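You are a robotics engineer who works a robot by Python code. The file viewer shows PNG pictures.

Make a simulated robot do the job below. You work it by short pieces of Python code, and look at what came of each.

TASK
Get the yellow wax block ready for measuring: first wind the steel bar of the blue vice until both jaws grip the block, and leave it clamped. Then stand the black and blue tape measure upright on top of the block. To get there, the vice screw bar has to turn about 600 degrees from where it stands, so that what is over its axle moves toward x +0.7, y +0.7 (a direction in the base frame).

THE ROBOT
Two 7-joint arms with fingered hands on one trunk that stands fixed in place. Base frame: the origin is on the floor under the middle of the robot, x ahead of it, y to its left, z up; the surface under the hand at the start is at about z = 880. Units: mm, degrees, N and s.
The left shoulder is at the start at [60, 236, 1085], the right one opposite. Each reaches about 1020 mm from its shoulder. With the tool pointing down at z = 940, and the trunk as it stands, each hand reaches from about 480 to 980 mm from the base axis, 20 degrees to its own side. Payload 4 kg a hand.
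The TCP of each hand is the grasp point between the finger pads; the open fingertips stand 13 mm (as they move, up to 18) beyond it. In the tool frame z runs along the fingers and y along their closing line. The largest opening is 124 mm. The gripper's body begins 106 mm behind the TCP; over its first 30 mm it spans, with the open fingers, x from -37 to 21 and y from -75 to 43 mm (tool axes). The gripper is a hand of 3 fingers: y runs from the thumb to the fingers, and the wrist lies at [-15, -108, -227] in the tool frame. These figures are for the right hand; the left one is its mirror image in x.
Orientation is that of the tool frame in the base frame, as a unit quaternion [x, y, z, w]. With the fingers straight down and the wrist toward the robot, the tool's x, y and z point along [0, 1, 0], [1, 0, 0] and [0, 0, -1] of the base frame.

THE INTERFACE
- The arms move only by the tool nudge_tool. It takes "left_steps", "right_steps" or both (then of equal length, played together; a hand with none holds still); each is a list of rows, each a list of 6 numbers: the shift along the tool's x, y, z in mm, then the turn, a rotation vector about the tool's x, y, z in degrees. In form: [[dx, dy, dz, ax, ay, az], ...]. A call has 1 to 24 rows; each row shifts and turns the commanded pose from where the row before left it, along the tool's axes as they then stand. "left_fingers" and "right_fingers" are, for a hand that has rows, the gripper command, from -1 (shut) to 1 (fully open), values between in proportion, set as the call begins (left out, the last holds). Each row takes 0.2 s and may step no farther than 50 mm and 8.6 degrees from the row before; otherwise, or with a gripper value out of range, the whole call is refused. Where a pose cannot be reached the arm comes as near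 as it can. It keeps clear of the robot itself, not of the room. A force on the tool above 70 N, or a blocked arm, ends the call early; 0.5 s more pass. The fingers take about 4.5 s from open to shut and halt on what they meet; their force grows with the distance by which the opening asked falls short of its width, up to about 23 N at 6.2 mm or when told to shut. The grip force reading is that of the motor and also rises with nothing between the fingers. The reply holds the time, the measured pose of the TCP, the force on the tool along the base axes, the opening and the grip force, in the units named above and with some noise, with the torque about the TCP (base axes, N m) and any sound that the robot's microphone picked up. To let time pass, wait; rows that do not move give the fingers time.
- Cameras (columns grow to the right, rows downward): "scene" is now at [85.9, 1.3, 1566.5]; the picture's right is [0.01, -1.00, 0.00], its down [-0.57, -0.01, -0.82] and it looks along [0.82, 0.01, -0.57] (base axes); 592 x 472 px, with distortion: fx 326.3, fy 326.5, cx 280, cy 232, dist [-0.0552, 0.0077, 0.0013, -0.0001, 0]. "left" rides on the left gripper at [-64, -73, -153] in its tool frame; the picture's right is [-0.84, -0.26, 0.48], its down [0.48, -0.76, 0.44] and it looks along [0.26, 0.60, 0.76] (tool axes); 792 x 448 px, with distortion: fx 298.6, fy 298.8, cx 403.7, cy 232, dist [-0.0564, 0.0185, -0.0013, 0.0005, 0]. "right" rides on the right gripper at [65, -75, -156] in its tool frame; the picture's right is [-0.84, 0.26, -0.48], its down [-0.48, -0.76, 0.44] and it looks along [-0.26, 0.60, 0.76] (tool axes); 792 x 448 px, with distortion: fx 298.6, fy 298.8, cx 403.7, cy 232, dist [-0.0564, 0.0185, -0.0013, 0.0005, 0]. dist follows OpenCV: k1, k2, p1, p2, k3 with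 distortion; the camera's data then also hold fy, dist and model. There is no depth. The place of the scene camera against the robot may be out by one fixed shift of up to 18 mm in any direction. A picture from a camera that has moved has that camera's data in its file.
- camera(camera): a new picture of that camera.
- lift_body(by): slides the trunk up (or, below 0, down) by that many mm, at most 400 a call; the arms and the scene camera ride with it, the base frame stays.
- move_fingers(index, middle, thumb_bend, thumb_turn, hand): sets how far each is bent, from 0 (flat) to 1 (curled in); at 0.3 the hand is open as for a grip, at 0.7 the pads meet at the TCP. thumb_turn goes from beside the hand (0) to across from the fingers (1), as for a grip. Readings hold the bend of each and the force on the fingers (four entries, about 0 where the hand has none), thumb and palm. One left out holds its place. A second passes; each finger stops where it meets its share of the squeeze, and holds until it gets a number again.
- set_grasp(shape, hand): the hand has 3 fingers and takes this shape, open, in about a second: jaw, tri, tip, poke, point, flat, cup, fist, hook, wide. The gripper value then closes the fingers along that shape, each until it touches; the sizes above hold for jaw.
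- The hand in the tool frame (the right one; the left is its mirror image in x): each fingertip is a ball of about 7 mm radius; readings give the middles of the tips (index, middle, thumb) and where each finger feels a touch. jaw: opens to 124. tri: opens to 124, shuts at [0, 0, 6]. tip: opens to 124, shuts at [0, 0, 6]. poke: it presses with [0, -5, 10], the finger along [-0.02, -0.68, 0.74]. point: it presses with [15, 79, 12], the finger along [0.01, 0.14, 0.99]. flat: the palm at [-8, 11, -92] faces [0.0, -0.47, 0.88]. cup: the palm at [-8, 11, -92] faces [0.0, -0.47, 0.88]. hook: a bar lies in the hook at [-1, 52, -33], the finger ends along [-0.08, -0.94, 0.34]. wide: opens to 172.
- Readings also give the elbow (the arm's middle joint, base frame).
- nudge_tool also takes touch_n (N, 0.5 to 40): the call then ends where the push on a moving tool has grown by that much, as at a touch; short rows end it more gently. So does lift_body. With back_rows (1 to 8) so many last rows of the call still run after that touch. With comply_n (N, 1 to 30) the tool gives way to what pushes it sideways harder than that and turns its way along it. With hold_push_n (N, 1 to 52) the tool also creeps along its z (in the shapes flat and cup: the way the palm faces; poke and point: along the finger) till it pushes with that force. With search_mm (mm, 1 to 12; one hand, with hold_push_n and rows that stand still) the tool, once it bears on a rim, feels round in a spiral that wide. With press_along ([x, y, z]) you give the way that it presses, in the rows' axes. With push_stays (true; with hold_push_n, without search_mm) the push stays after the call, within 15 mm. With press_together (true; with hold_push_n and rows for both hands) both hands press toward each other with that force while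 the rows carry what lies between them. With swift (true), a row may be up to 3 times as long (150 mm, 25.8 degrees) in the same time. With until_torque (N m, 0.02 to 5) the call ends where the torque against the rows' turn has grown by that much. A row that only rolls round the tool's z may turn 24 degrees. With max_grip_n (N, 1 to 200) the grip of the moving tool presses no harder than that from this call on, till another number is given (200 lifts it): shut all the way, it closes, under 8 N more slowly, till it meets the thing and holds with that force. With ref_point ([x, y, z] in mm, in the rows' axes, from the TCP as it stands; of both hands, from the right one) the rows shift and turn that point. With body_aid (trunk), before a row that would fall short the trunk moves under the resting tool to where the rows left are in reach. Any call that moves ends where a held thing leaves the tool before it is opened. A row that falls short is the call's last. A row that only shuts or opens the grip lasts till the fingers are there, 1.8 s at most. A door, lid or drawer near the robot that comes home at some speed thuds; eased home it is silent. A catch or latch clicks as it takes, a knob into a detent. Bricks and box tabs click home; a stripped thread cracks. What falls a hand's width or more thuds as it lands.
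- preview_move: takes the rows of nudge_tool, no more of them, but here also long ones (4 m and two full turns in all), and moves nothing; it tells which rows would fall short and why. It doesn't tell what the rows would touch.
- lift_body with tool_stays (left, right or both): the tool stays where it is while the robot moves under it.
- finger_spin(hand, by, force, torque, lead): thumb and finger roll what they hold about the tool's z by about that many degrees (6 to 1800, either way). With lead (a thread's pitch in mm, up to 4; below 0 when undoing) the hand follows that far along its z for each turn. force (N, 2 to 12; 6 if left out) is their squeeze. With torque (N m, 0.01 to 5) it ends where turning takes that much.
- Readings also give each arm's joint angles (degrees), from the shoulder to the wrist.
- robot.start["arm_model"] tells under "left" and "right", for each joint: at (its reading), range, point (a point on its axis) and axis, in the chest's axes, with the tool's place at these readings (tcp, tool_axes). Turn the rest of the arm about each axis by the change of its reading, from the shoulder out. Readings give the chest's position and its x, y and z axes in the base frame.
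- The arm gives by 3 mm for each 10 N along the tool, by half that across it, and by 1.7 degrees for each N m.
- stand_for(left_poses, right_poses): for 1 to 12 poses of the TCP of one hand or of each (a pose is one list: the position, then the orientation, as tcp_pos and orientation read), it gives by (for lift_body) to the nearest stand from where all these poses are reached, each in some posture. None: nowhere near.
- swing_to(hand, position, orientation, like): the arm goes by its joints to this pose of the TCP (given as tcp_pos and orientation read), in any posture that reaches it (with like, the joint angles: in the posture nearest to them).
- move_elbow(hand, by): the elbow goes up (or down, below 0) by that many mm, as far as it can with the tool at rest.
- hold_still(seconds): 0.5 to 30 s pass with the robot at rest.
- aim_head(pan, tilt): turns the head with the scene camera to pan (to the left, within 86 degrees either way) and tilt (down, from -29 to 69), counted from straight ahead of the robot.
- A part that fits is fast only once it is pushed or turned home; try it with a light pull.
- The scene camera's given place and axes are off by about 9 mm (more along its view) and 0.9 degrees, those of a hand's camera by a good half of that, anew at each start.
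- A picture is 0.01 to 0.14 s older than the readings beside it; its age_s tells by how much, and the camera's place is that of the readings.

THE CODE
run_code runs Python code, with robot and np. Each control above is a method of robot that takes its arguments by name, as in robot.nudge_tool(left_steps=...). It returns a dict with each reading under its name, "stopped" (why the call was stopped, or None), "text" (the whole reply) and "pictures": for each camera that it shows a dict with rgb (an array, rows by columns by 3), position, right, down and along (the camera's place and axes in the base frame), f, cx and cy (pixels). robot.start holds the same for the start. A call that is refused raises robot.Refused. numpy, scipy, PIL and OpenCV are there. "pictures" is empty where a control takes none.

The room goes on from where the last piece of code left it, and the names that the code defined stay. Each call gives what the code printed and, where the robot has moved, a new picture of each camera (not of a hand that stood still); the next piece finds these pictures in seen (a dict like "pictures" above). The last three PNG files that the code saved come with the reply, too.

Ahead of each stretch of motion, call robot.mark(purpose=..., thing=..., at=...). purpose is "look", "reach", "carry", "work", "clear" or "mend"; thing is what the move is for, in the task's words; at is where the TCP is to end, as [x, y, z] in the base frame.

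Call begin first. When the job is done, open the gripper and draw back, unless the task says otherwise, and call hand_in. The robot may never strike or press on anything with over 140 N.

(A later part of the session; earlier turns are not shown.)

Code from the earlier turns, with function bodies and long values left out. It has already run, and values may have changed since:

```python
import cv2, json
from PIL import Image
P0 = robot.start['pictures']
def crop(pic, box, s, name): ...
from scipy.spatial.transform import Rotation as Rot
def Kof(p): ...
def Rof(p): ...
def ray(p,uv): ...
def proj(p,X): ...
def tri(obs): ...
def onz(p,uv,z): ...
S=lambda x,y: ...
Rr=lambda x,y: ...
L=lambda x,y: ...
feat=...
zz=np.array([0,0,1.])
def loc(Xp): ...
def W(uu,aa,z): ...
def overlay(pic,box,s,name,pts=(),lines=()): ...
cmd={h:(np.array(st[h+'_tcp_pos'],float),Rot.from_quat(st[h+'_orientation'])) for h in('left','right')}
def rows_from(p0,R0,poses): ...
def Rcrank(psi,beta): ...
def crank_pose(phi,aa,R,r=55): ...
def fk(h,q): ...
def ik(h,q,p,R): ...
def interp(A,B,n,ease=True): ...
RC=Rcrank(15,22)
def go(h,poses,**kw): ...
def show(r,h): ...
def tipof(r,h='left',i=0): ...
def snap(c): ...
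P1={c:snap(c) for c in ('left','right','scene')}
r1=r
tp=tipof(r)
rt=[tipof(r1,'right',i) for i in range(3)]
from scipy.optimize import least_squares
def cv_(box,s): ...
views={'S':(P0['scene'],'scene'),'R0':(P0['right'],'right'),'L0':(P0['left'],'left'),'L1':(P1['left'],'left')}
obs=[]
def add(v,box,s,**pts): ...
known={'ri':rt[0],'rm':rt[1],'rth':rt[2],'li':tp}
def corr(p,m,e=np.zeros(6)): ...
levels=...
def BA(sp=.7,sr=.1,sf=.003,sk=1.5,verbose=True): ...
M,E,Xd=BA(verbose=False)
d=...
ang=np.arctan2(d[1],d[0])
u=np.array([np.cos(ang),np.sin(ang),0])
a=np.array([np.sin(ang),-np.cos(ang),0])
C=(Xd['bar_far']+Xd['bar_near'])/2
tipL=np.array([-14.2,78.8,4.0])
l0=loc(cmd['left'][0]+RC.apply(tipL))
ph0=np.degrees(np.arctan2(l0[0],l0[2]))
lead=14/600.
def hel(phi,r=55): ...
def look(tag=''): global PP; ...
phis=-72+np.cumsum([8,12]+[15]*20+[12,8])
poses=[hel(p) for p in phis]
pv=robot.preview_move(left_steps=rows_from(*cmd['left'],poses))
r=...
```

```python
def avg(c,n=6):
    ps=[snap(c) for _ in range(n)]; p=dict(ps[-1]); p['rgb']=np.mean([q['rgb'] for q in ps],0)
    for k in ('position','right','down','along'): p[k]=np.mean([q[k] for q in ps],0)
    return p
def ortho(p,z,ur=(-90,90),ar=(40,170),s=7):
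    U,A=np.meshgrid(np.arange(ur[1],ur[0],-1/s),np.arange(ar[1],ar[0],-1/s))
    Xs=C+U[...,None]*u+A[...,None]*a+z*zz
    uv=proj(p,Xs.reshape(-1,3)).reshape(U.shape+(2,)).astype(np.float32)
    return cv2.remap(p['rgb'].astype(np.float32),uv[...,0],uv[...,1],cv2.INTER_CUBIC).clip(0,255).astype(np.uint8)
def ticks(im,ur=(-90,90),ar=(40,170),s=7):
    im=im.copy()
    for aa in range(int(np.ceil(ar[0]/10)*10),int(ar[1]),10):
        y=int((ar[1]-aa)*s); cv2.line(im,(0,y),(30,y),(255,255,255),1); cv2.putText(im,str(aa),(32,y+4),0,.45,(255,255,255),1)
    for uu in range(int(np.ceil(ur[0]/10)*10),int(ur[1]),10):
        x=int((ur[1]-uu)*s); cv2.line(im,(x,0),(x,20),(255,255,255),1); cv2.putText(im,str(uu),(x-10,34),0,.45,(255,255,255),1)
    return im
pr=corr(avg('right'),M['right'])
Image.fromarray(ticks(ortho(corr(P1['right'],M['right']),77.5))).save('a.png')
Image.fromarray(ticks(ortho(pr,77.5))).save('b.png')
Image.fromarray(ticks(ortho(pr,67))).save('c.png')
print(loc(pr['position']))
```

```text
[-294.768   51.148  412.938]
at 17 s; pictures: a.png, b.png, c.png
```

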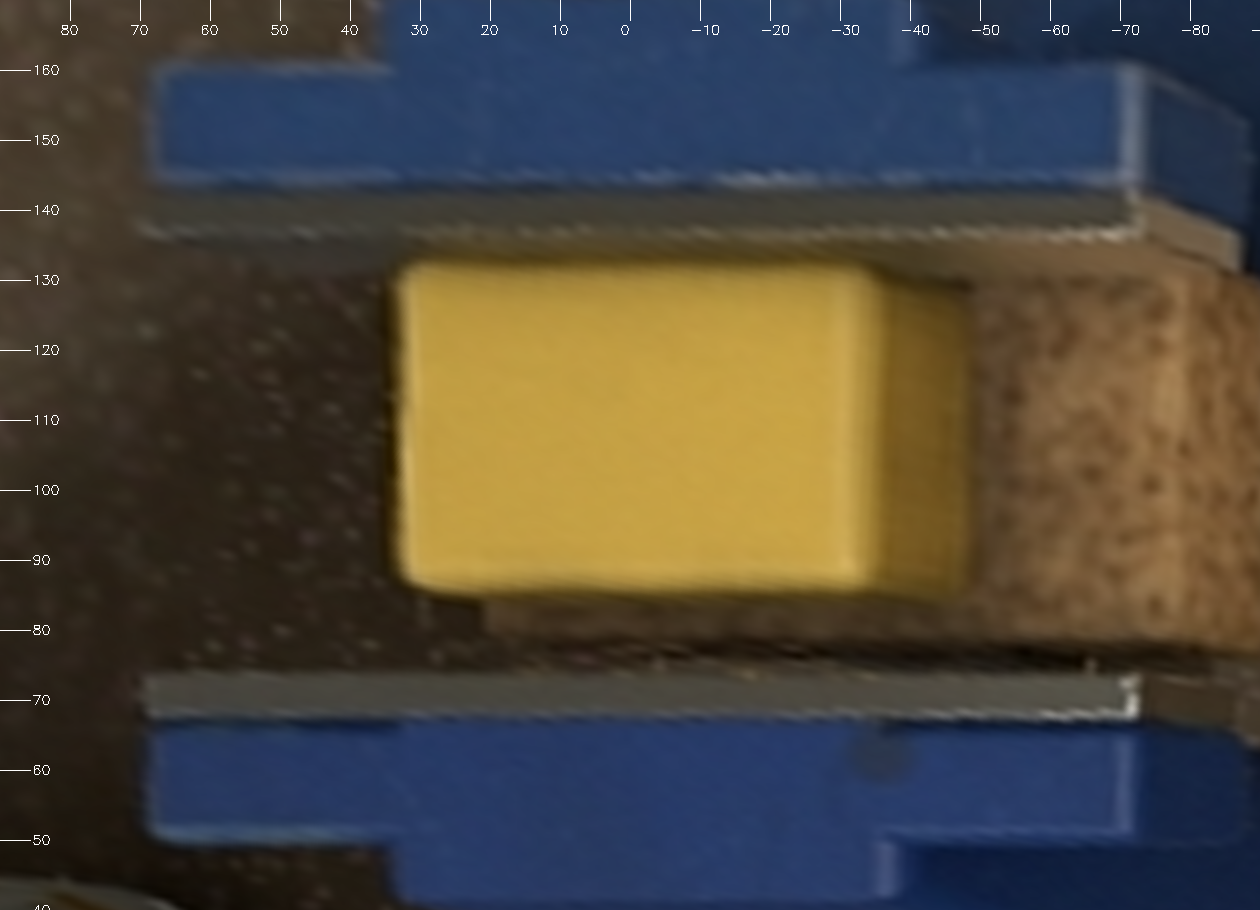

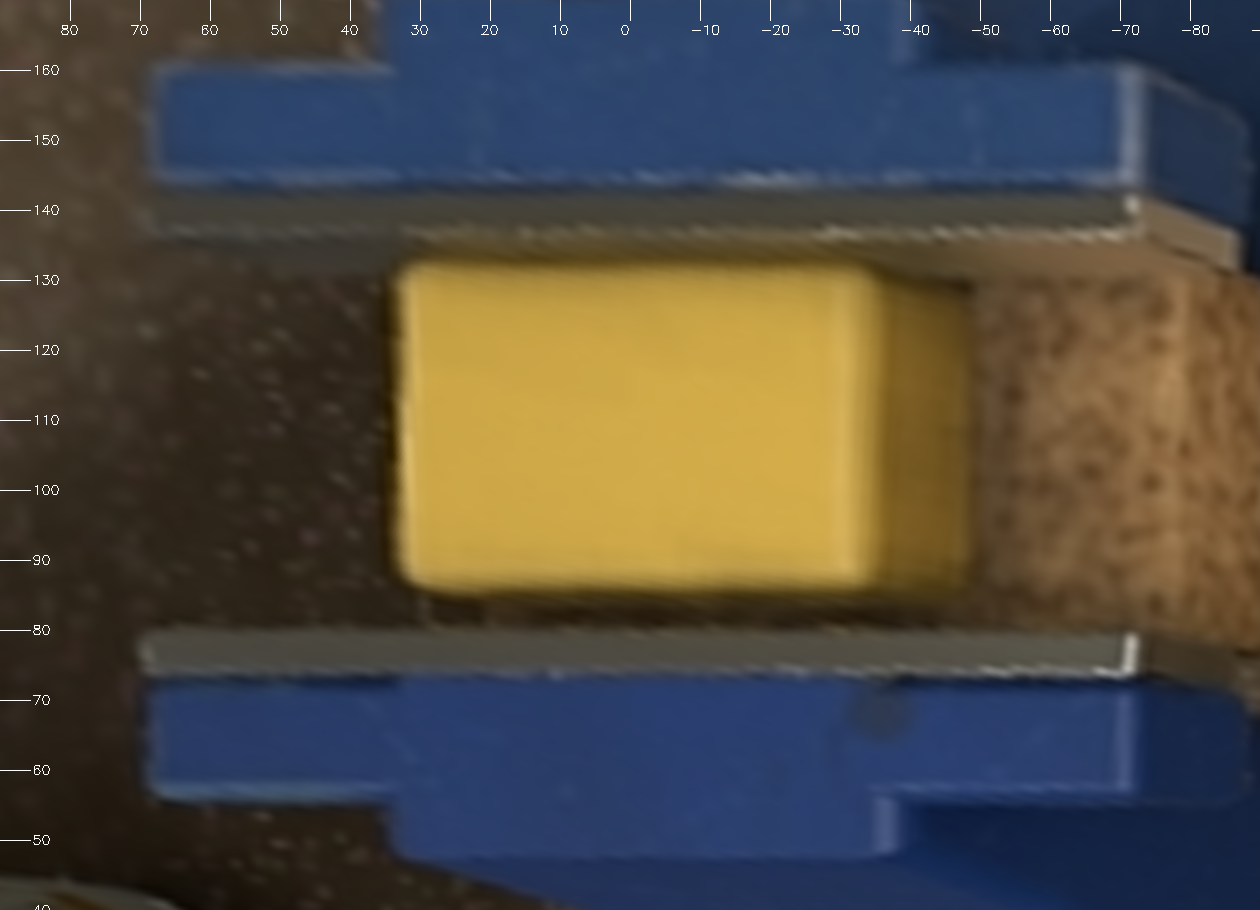

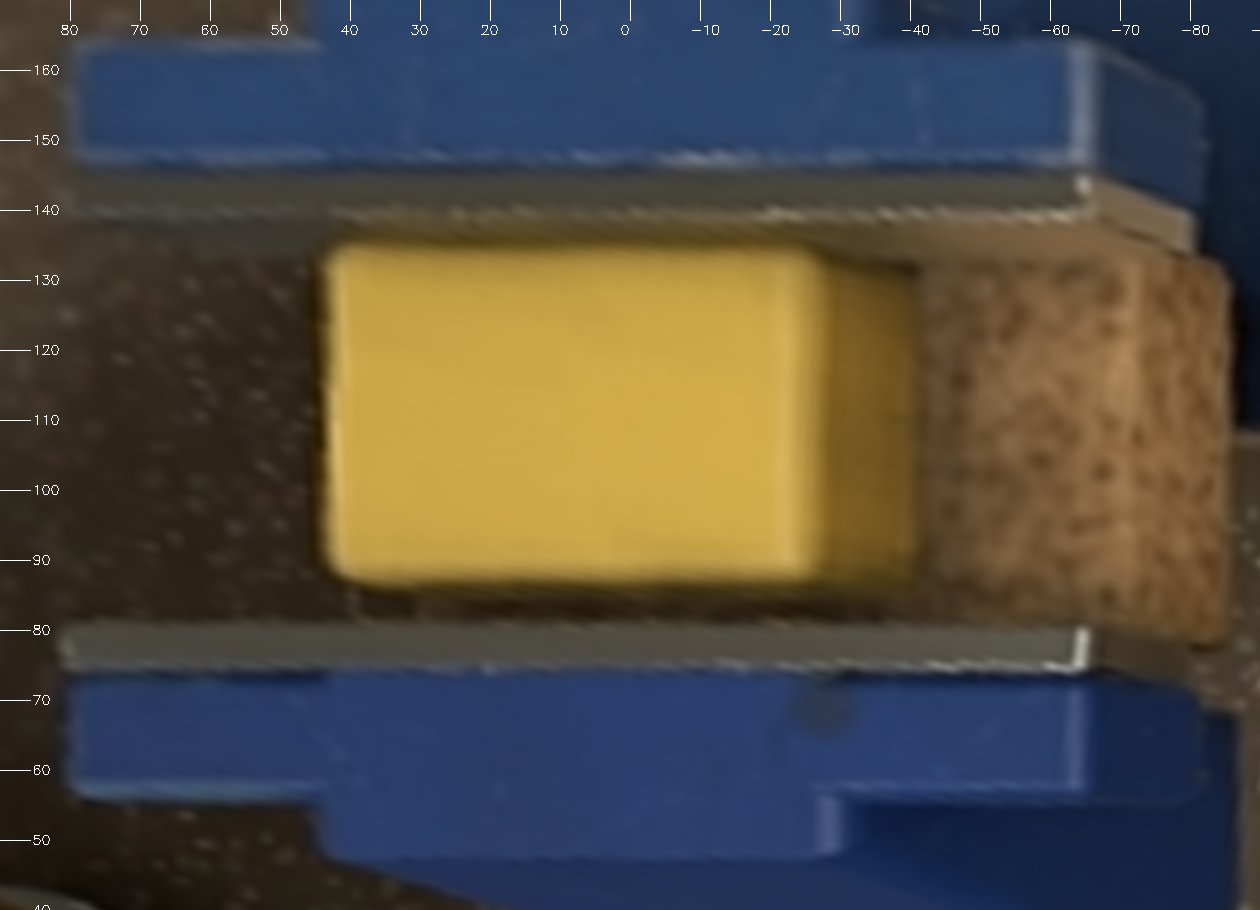

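```python
def hel(phi,r=55): return crank_pose(phi,np.interp(phi,[268,480,840],[21.6,23.4,29.4]),RC,r)
phis=268+np.cumsum([8,12]+[15]*10+[12,9,6])
robot.mark(purpose='work',thing='steel bar of the blue vice',at=hel(520)[0].round().tolist())
r=go('left',[hel(p) for p in phis]); show(r,'left'); print(phis[-1],loc(tipof(r)))
def state(r):
    l=loc(tipof(r)); ph=np.arctan2(l[0],l[2]); F=np.array(r['left_contact_force']); t=np.cos(ph)*u-np.sin(ph)*zz
    T=(np.cross((np.array(r['left_tcp_pos'])-C)/1000,F)+r['left_moment'])@a
    print('tip',l,'phi',np.degrees(ph)%360,'Ft',-F@t,'T',T)
state(r)
if np.linalg.norm(r['left_contact_force'])<5 and not r['stopped']:
    r=go('left',[hel(p) for p in phis[-1]+5*np.arange(1,25)],touch_n=7); show(r,'left'); state(r)
look()
```

```text
t 20.3 stopped None
left_tcp_pos: [641.8, 108.3, 921.6]
left_orientation: [0.297, 0.603, -0.473, 0.57]
left_contact_force: [0.2, -0.3, 1.8]
left_moment: [0.03, -0.1, -0.06]
left_finger_gap: 0.0
left_gripper_force: 0.0
left_shape: point
left_bend: [0.24, 1.0, 1.0, 0.89]
left_finger forces: [1.9, 0.0, 0.1, 0.1, 0.0, 0.0]
left_fingertips: [[-14.5, 79.2, 3.9], [9.9, -10.6, -71.6], [-19.7, 50.2, -30.7]]
left_touch: [[-7.8, 75.6, -9.5], -, -]
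left_joint angles: [39.1, 57.0, 28.1, 124.5, 135.3, 58.3, -109.1]
left_elbow: [343.1, 494.8, 1190.1]
left joints allow a turn about the tool's z of: [210.0, -210.0]
chest position: [1.3, -0.3, 1084.9]
err [-0.616  0.371  1.583] [ 0.209 -0.438 -0.243]
465 [ 53.323  22.95  -11.788]
tip [ 53.323  22.95  -11.788] phi 102.46608761368535 Ft 1.7421694437406612 T 0.05493553839459175
t 25.8 stopped None
left_tcp_pos: [578.6, 42.2, 896.6]
left_orientation: [0.294, 0.604, -0.475, 0.568]
left_contact_force: [1.1, 1.5, -0.6]
left_moment: [-0.05, 0.06, 0.03]
left_finger_gap: 118.2
left_gripper_force: 0.0
left_shape: point
left_bend: [0.25, 1.0, 1.0, 0.89]
left_finger forces: [2.0, 0.0, 0.0, 0.0, 0.0, 0.0]
left_fingertips: [[-13.4, 75.5, 5.3], [9.9, -10.6, -71.6], [-19.7, 50.2, -30.7]]
left_touch: [[-18.4, 71.7, -5.4], -, -]
left_joint angles: [34.6, 64.5, 26.7, 132.4, 141.7, 70.0, -121.4]
left_elbow: [380.3, 470.6, 1150.3]
left joints allow a turn about the tool's z of: [80.0, -210.0]
chest position: [1.4, -0.3, 1085.0]
err [-0.191  0.773  1.239] [-0.004 -0.004 -0.24 ]
tip [-42.248  24.769 -37.503] phi 228.40450624289906 Ft 1.6695334876774546 T 0.04960688596953321
at 26 s; pictures: scene, left, a.png, b.png
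```

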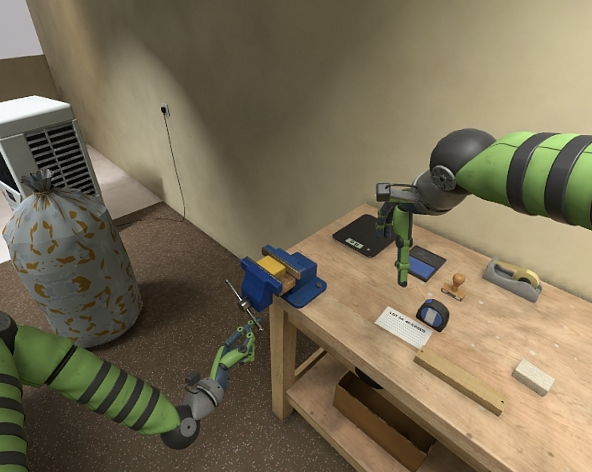

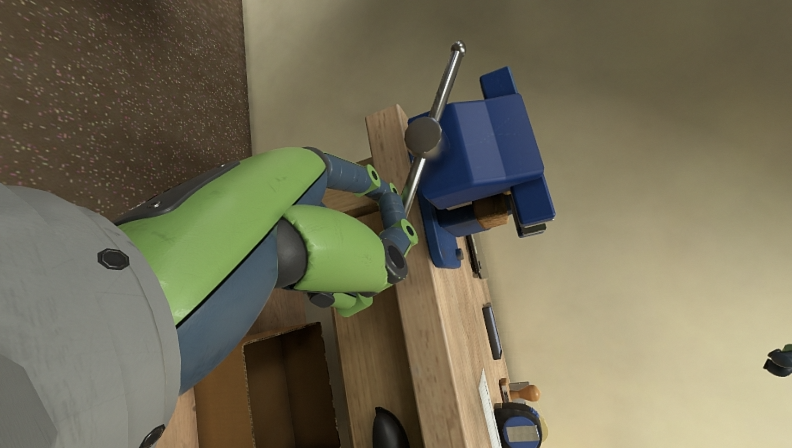

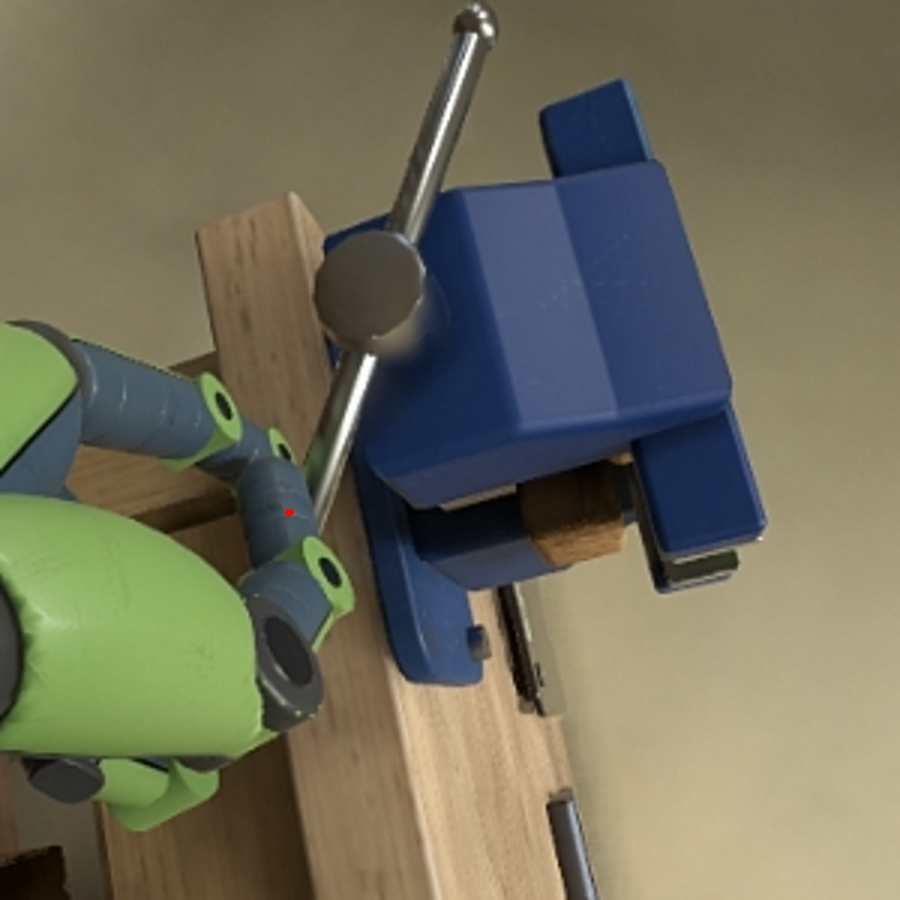

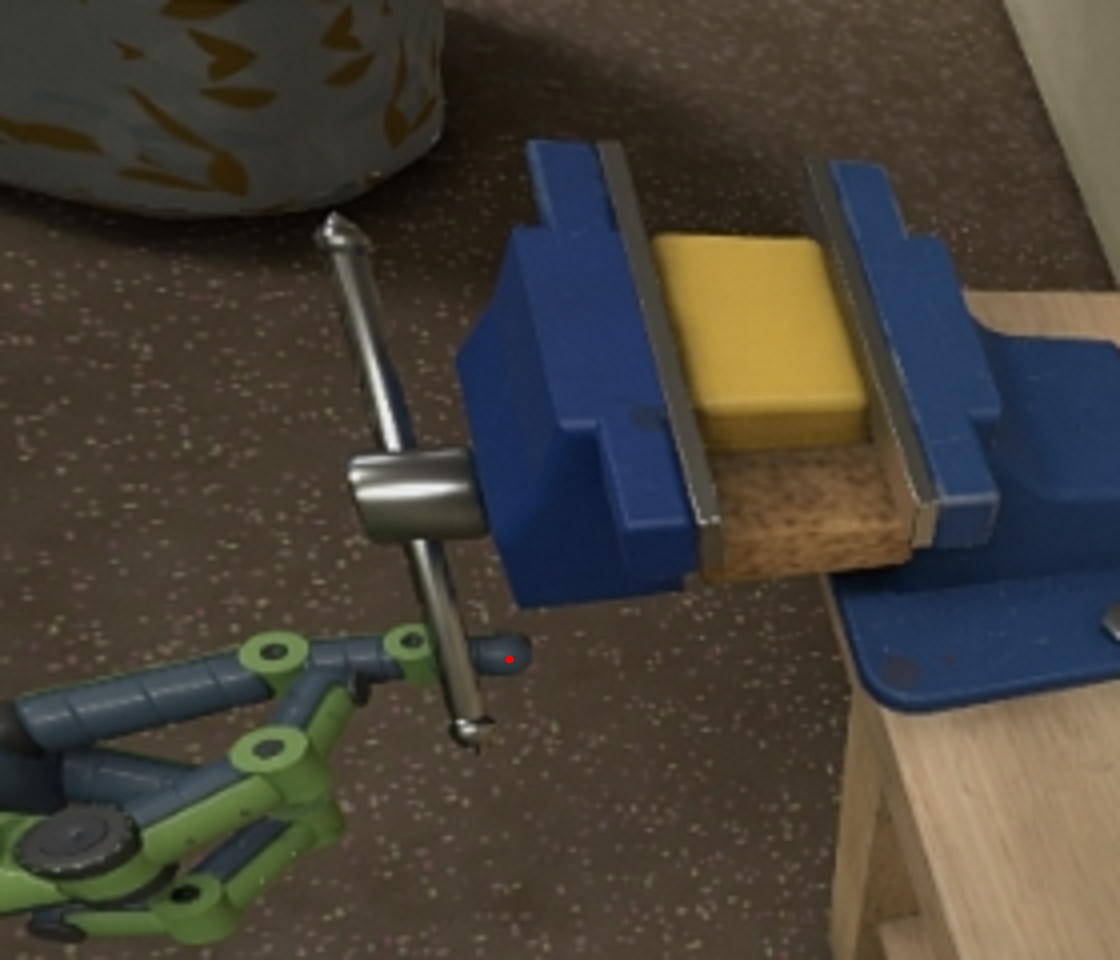

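```python
robot.mark(purpose='work',thing='steel bar of the blue vice',at=hel(640)[0].round().tolist())
r=go('left',[hel(p) for p in 585+4*np.arange(1,25)],touch_n=8); show(r,'left'); state(r)
look()
pr=corr(avg('right'),M['right']); Image.fromarray(ticks(ortho(pr,77.5))).save('c.png')
```

```text
t 30.1 stopped stopped in row 19 (left hand): the force on the tool changed by as much as was asked; the commanded pose now lies on the row's line, as far along as the tool got
left_tcp_pos: [570.4, 32.1, 953.3]
left_orientation: [0.288, 0.608, -0.48, 0.563]
left_contact_force: [-1.1, -1.7, -5.8]
left_moment: [-0.23, 0.41, -0.07]
left_finger_gap: 118.2
left_gripper_force: 0.0
left_shape: point
left_bend: [0.25, 1.0, 1.0, 0.89]
left_finger forces: [6.0, 0.0, 0.0, 0.1, 0.0, 0.0]
left_fingertips: [[-15.0, 76.3, 5.3], [9.9, -10.6, -71.6], [-19.7, 50.2, -30.7]]
left_touch: [[-19.8, 77.4, -9.3], -, -]
left_joint angles: [33.0, 56.6, 31.5, 138.2, 149.6, 68.9, -120.8]
left_elbow: [364.5, 462.1, 1205.6]
left joints allow a turn about the tool's z of: [80.0, -210.0]
chest position: [1.5, -0.5, 1084.9]
stopped in row 19 (left hand): the force on the tool changed by as much as was asked; the commanded pose now lies on the row's line, as far along as the tool got
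err [0. 0. 0.] [0. 0. 0.]
tip [-54.158  26.403  18.981] phi 289.3140360984779 Ft 6.1286565794143835 T 0.31739715851545114
at 30 s; pictures: scene, left, a.png, b.png, c.png
```

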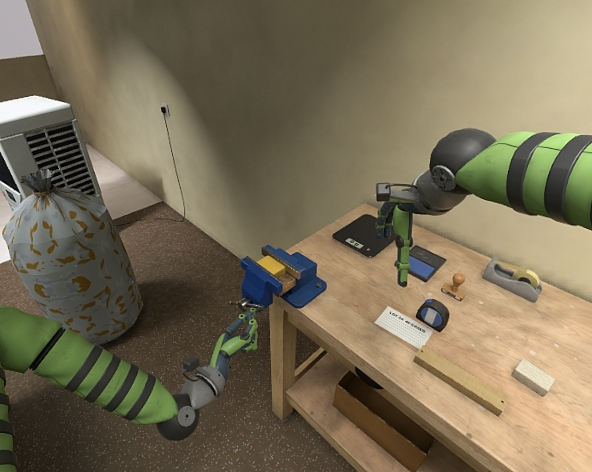

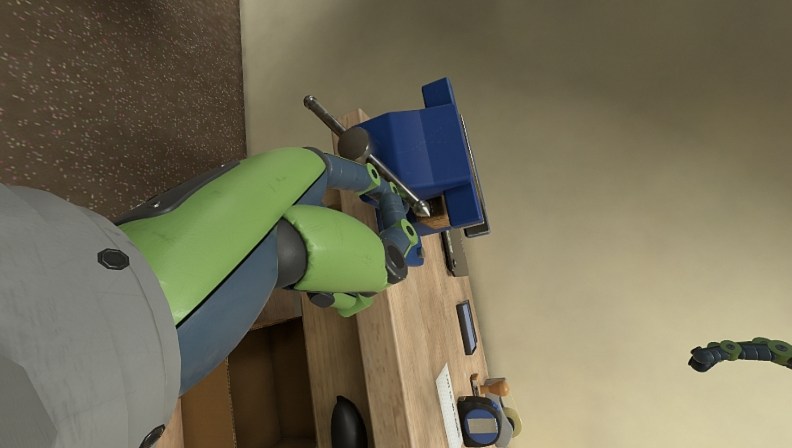

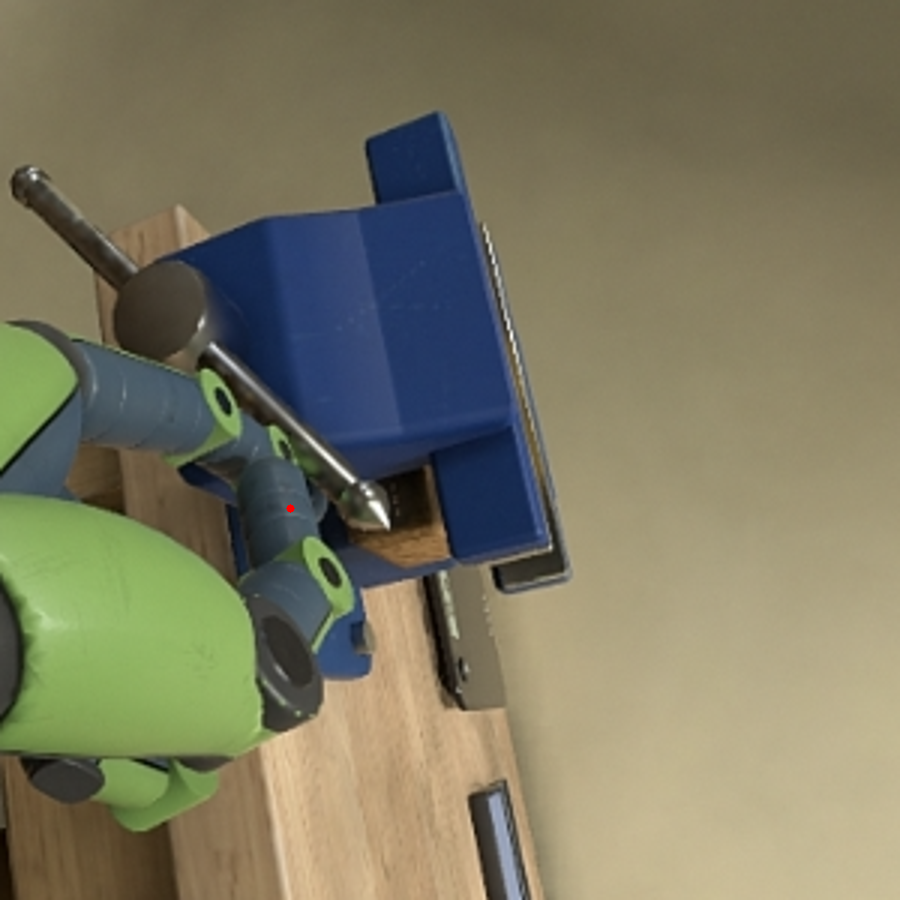

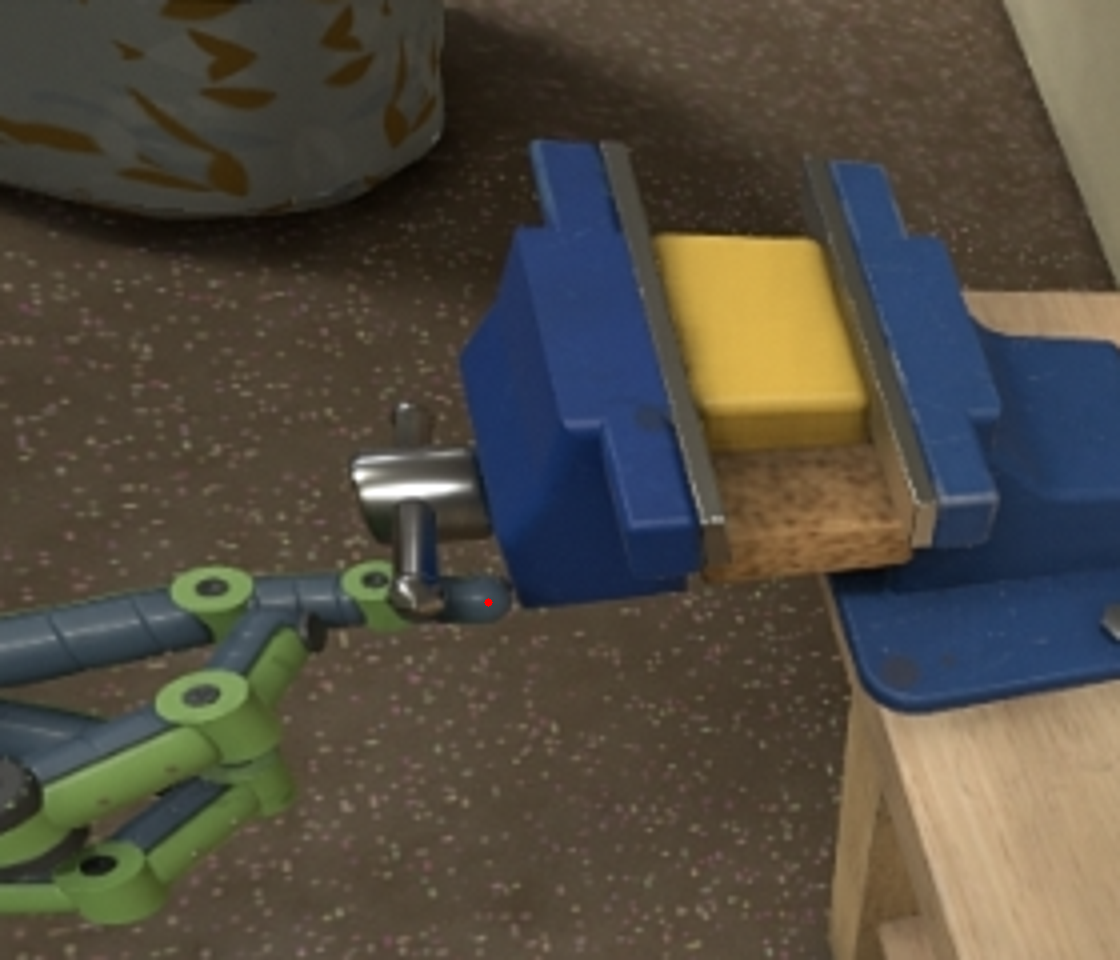

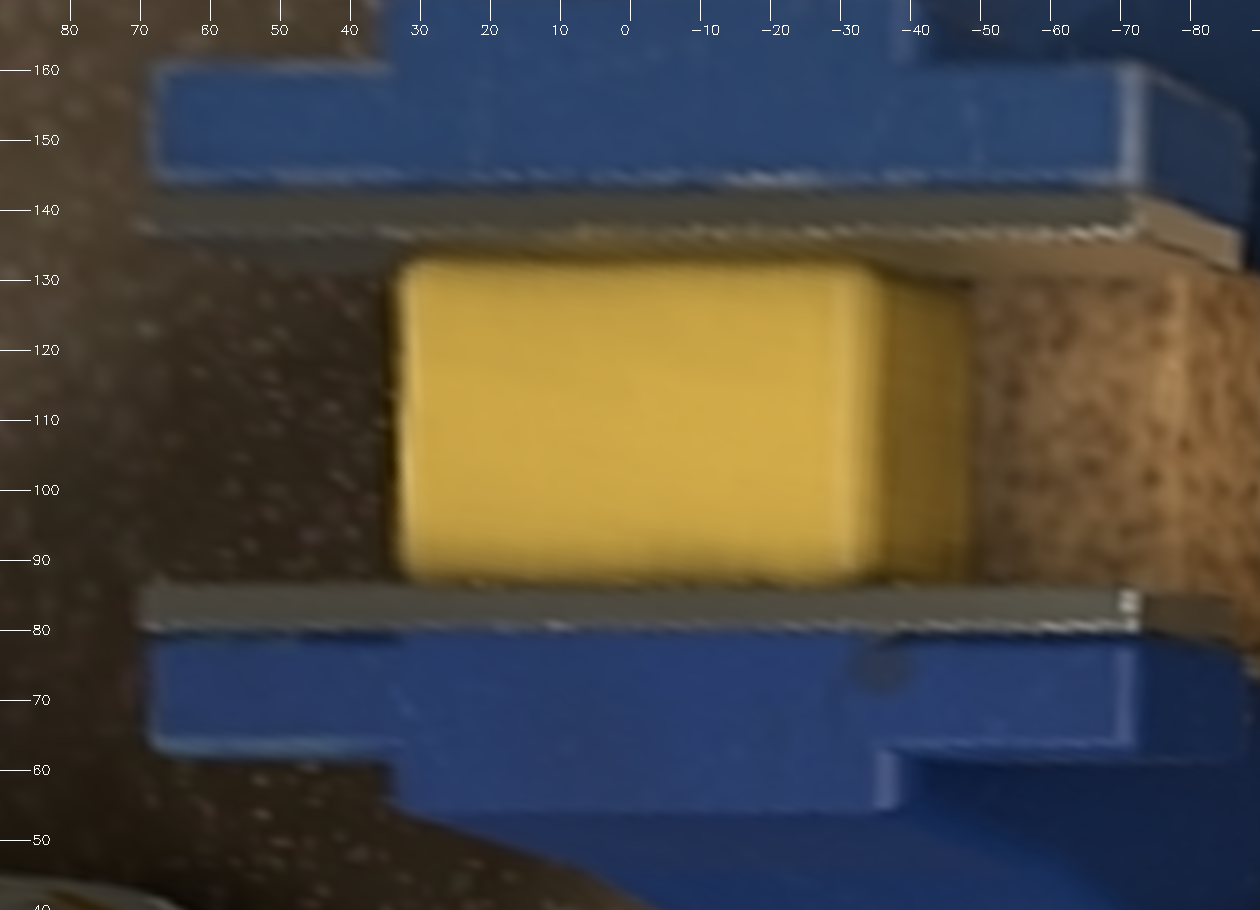

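```python
def sync(r):
    p=np.array(r['left_tcp_pos']); ph=np.arange(620,720,.1); k=np.argmin([np.linalg.norm(hel(x)[0]-p) for x in ph]); cmd['left']=hel(ph[k]); return ph[k]
ph=sync(r); print(ph, cmd['left'][0])
before=PP
r=go('left',[hel(p) for p in ph+1.0*np.arange(1,21)],touch_n=9); show(r,'left'); state(r)
look()
```

```text
650.3000000000069 [570.601  31.668 953.333]
t 32.6 stopped stopped in row 10 (left hand): the force on the tool changed by as much as was asked; the commanded pose now lies on the row's line, as far along as the tool got
left_tcp_pos: [569.3, 31.5, 956.7]
left_orientation: [0.275, 0.613, -0.491, 0.555]
left_contact_force: [-2.8, -2.8, -7.9]
left_moment: [-0.32, 0.57, -0.07]
left_finger_gap: 0.1
left_gripper_force: 0.0
left_shape: point
left_bend: [0.24, 1.0, 1.0, 0.89]
left_finger forces: [9.2, 0.0, 0.0, 0.0, 0.0, 0.0]
left_fingertips: [[-16.3, 78.0, 3.2], [9.9, -10.6, -71.6], [-19.7, 50.2, -30.7]]
left_touch: [[-21.7, 79.0, -8.6], -, -]
left_joint angles: [33.0, 55.7, 32.1, 138.7, 151.0, 67.6, -119.1]
left_elbow: [365.2, 464.0, 1207.6]
left joints allow a turn about the tool's z of: [90.0, -210.0]
chest position: [1.4, -0.7, 1084.9]
stopped in row 10 (left hand): the force on the tool changed by as much as was asked; the commanded pose now lies on the row's line, as far along as the tool got
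err [0. 0. 0.] [0. 0. 0.]
tip [-52.997  24.765  19.919] phi 290.5991240035389 Ft 8.788075984755183 T 0.47245968626720886
at 33 s; pictures: scene, left, a.png, b.png
```

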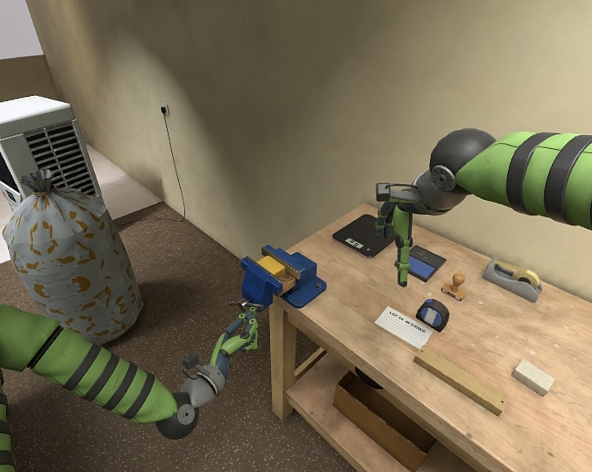

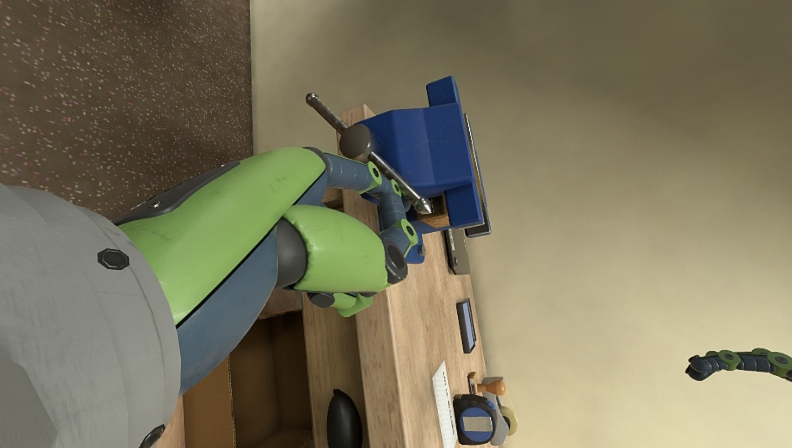

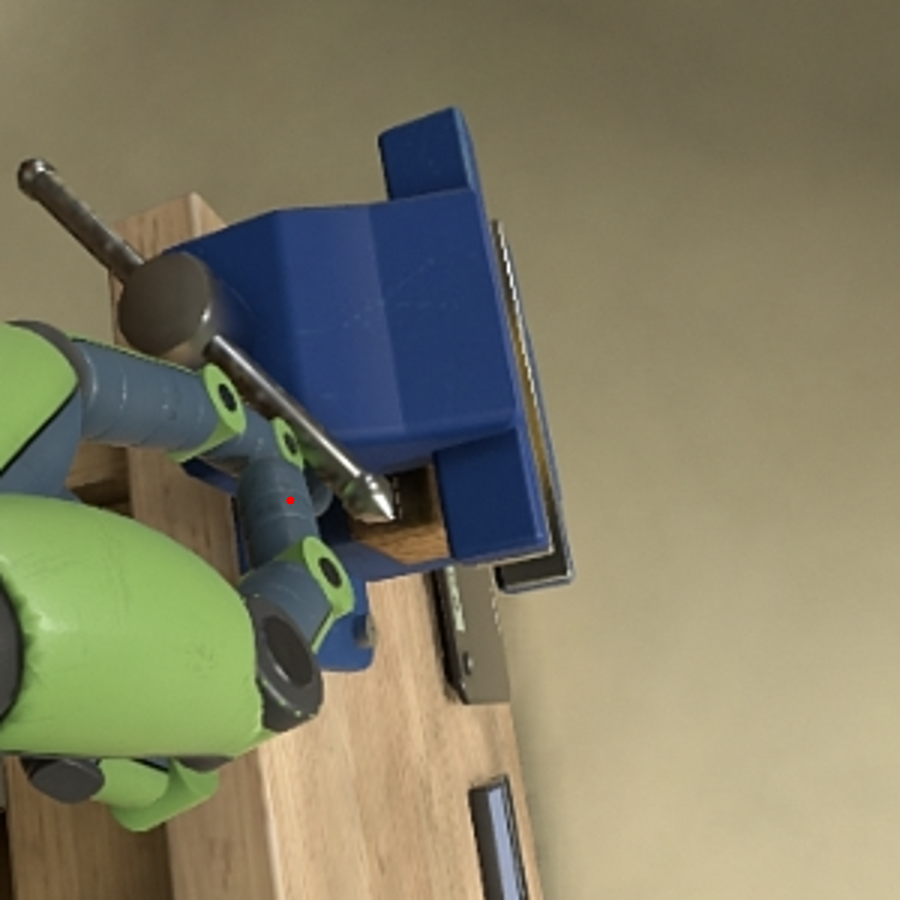

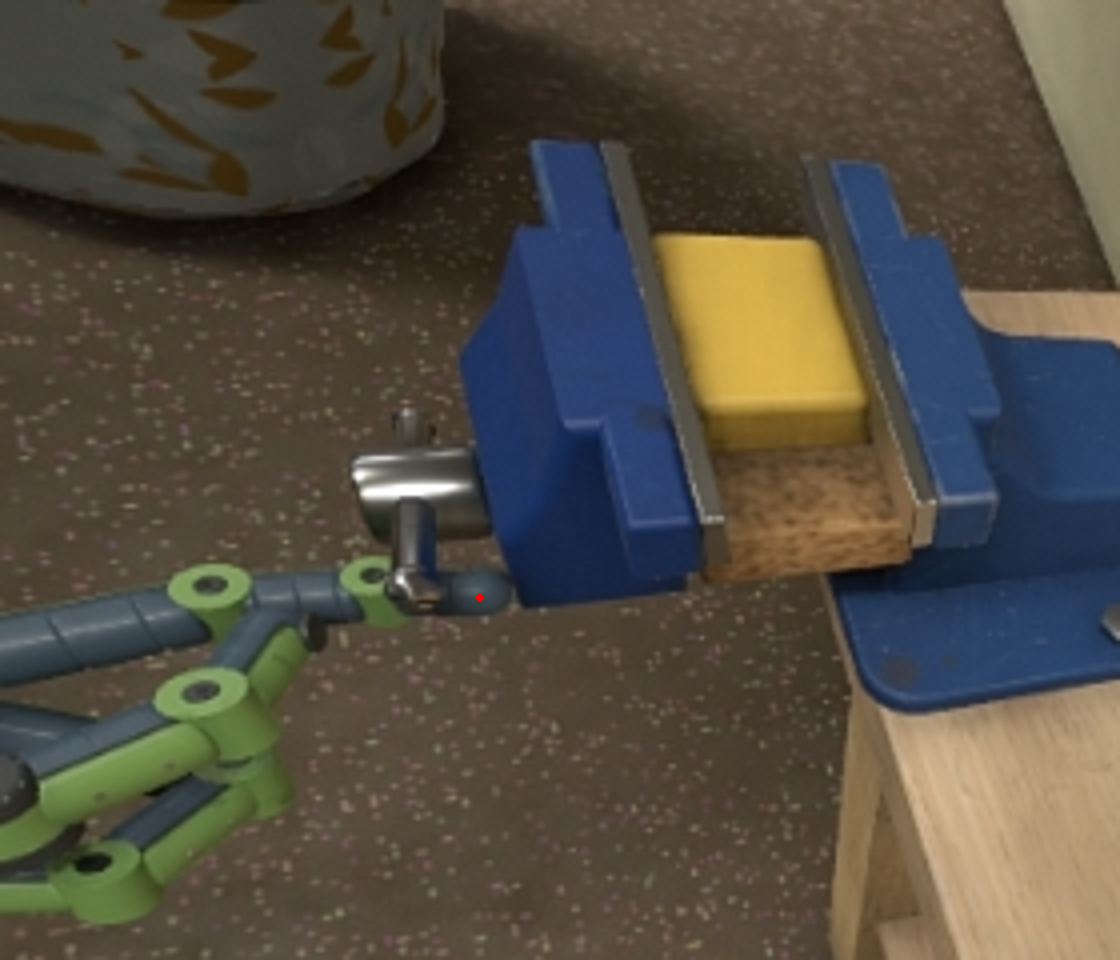

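```python
Rm=Rot.from_quat(r['left_orientation']); print(np.degrees((Rm*RC.inv()).as_rotvec()))
p0=np.array(r['left_tcp_pos']); cmd['left']=(p0,Rm)
t=np.cos(np.radians(300))*u-np.sin(np.radians(300))*zz
off=[-4*t,-9*t-3*a,-11*t-15*a,-11*t-35*a,-11*t-58*a+8*zz,-11*t-80*a+25*zz,-11*t-100*a+48*zz,-11*t-116*a+72*zz,-11*t-126*a+90*zz,-11*t-130*a+98*zz]
poses=[(p0+o,Rm) for o in off]
robot.mark(purpose='clear',thing='steel bar of the blue vice',at=poses[-1][0].round().tolist())
pv=robot.preview_move(left_steps=rows_from(*cmd['left'],poses)); print(pv['text'])
for du in (0,40,80):
    poses=[(p0+o+u*du*max(0,(-o@a-35)/95),Rm) for o in off]
    q=np.array(r['left_joint angles'])
    for p,Rx in poses: q=ik('left',q,p,Rx)
    print(du,q.round(),robot.preview_move(left_steps=rows_from(*cmd['left'],poses))['text'][:200])
```

```text
[-1.427  3.052 -0.371]
left hand would fall short: row 6, 7, 8, 9, 10 (row 6: joint 4 at its end (1 is at the shoulder); short by 17.0 mm and 0.0 degrees; the last pose is in reach with the trunk moved by -250.0 mm; with body_aid the robot looks for a place from which the rows are in reach)
left fingertips at the last pose, as now bent (base frame): [[547.0, 148.0, 1041.0], [431.0, 178.0, 1031.0], [508.0, 170.0, 1048.0]]
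0 [  49.   29.   36.  157.  141.   64. -105.] left hand would fall short: row 6, 7, 8, 9, 10 (row 6: joint 4 at its end (1 is at the shoulder); short by 17.0 mm and 0.0 degrees; the last pose is in reach with the trunk moved by -250.0 mm; with bo
40 [ 52.  28.  36. 152. 135.  60. -98.] left hand would fall short: row 7, 8, 9, 10 (row 7: joint 4 at its end (1 is at the shoulder); short by 32.0 mm and 0.0 degrees; the last pose is in reach with the trunk moved by 100.0 mm; with body_a
80 [ 55.  27.  35. 146. 130.  56. -92.] every row is in reach
left fingertips at the last pose, as now bent (base frame): [[603.0, 205.0, 1043.0], [487.0, 235.0, 1034.0], [564.0, 227.0, 1050.0]]
at 33 s; pictures: scene
```

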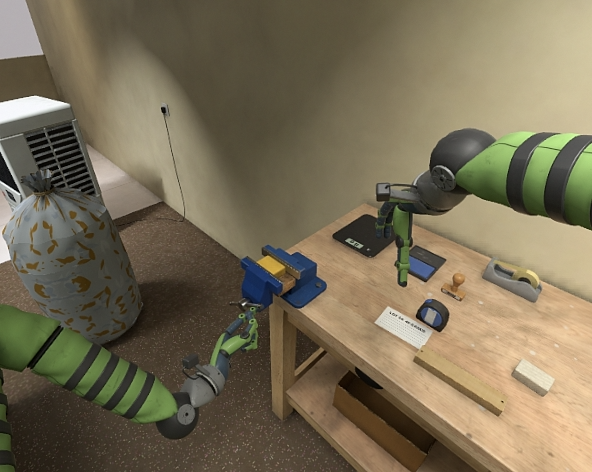

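```python
poses=[(p0+o+u*110*max(0,(-o@a-35)/95),Rm) for o in off]
robot.mark(purpose='clear',thing='steel bar of the blue vice',at=poses[-1][0].round().tolist())
pv=robot.preview_move(left_steps=rows_from(*cmd['left'],poses)); print(pv['text'])
if 'every row is in reach' in pv['text']:
    r=go('left',poses); show(r,'left')
r2=r
P2={c:avg(c) for c in ('left','right','scene')}
crop(P2['right'],(20,50,300,290),4,'a.png')
crop(P2['scene'],(400,280,470,345),16,'b.png')
q=proj(corr(P2['left'],M['left']),W(-352,345,-12))[0]; print(q)
bx=(int(q[0])-35,min(int(q[1])-35,378),int(q[0])+35,min(int(q[1])+35,448)); print(bx)
crop(P2['left'],bx,15,'c.png')
```

```text
every row is in reach
left fingertips at the last pose, as now bent (base frame): [[624.0, 226.0, 1044.0], [508.0, 257.0, 1034.0], [586.0, 248.0, 1051.0]]
t 35.1 stopped None
left_tcp_pos: [550.9, 198.4, 1047.7]
left_orientation: [0.282, 0.61, -0.484, 0.561]
left_contact_force: [0.3, 0.4, 0.2]
left_moment: [-0.01, 0.01, 0.03]
left_finger_gap: 0.1
left_gripper_force: 0.1
left_shape: point
left_bend: [0.25, 1.0, 1.0, 0.89]
left_finger forces: [0.0, 0.0, 0.0, 0.0, 0.0, 0.1]
left_fingertips: [[-15.2, 77.5, 3.6], [9.9, -10.6, -71.6], [-19.7, 50.2, -30.7]]
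left_joint angles: [54.6, 27.0, 33.8, 142.1, 126.0, 54.7, -88.8]
left_elbow: [199.3, 497.9, 1347.8]
left joints allow a turn about the tool's z of: [110.0, -40.0]
chest position: [0.8, -0.1, 1084.5]
err [-0.086  1.114  2.526] [ 0.579 -1.226  0.196]
[454.366 444.329]
(419, 378, 489, 448)
at 35 s; pictures: scene, left, a.png, b.png, c.png
```

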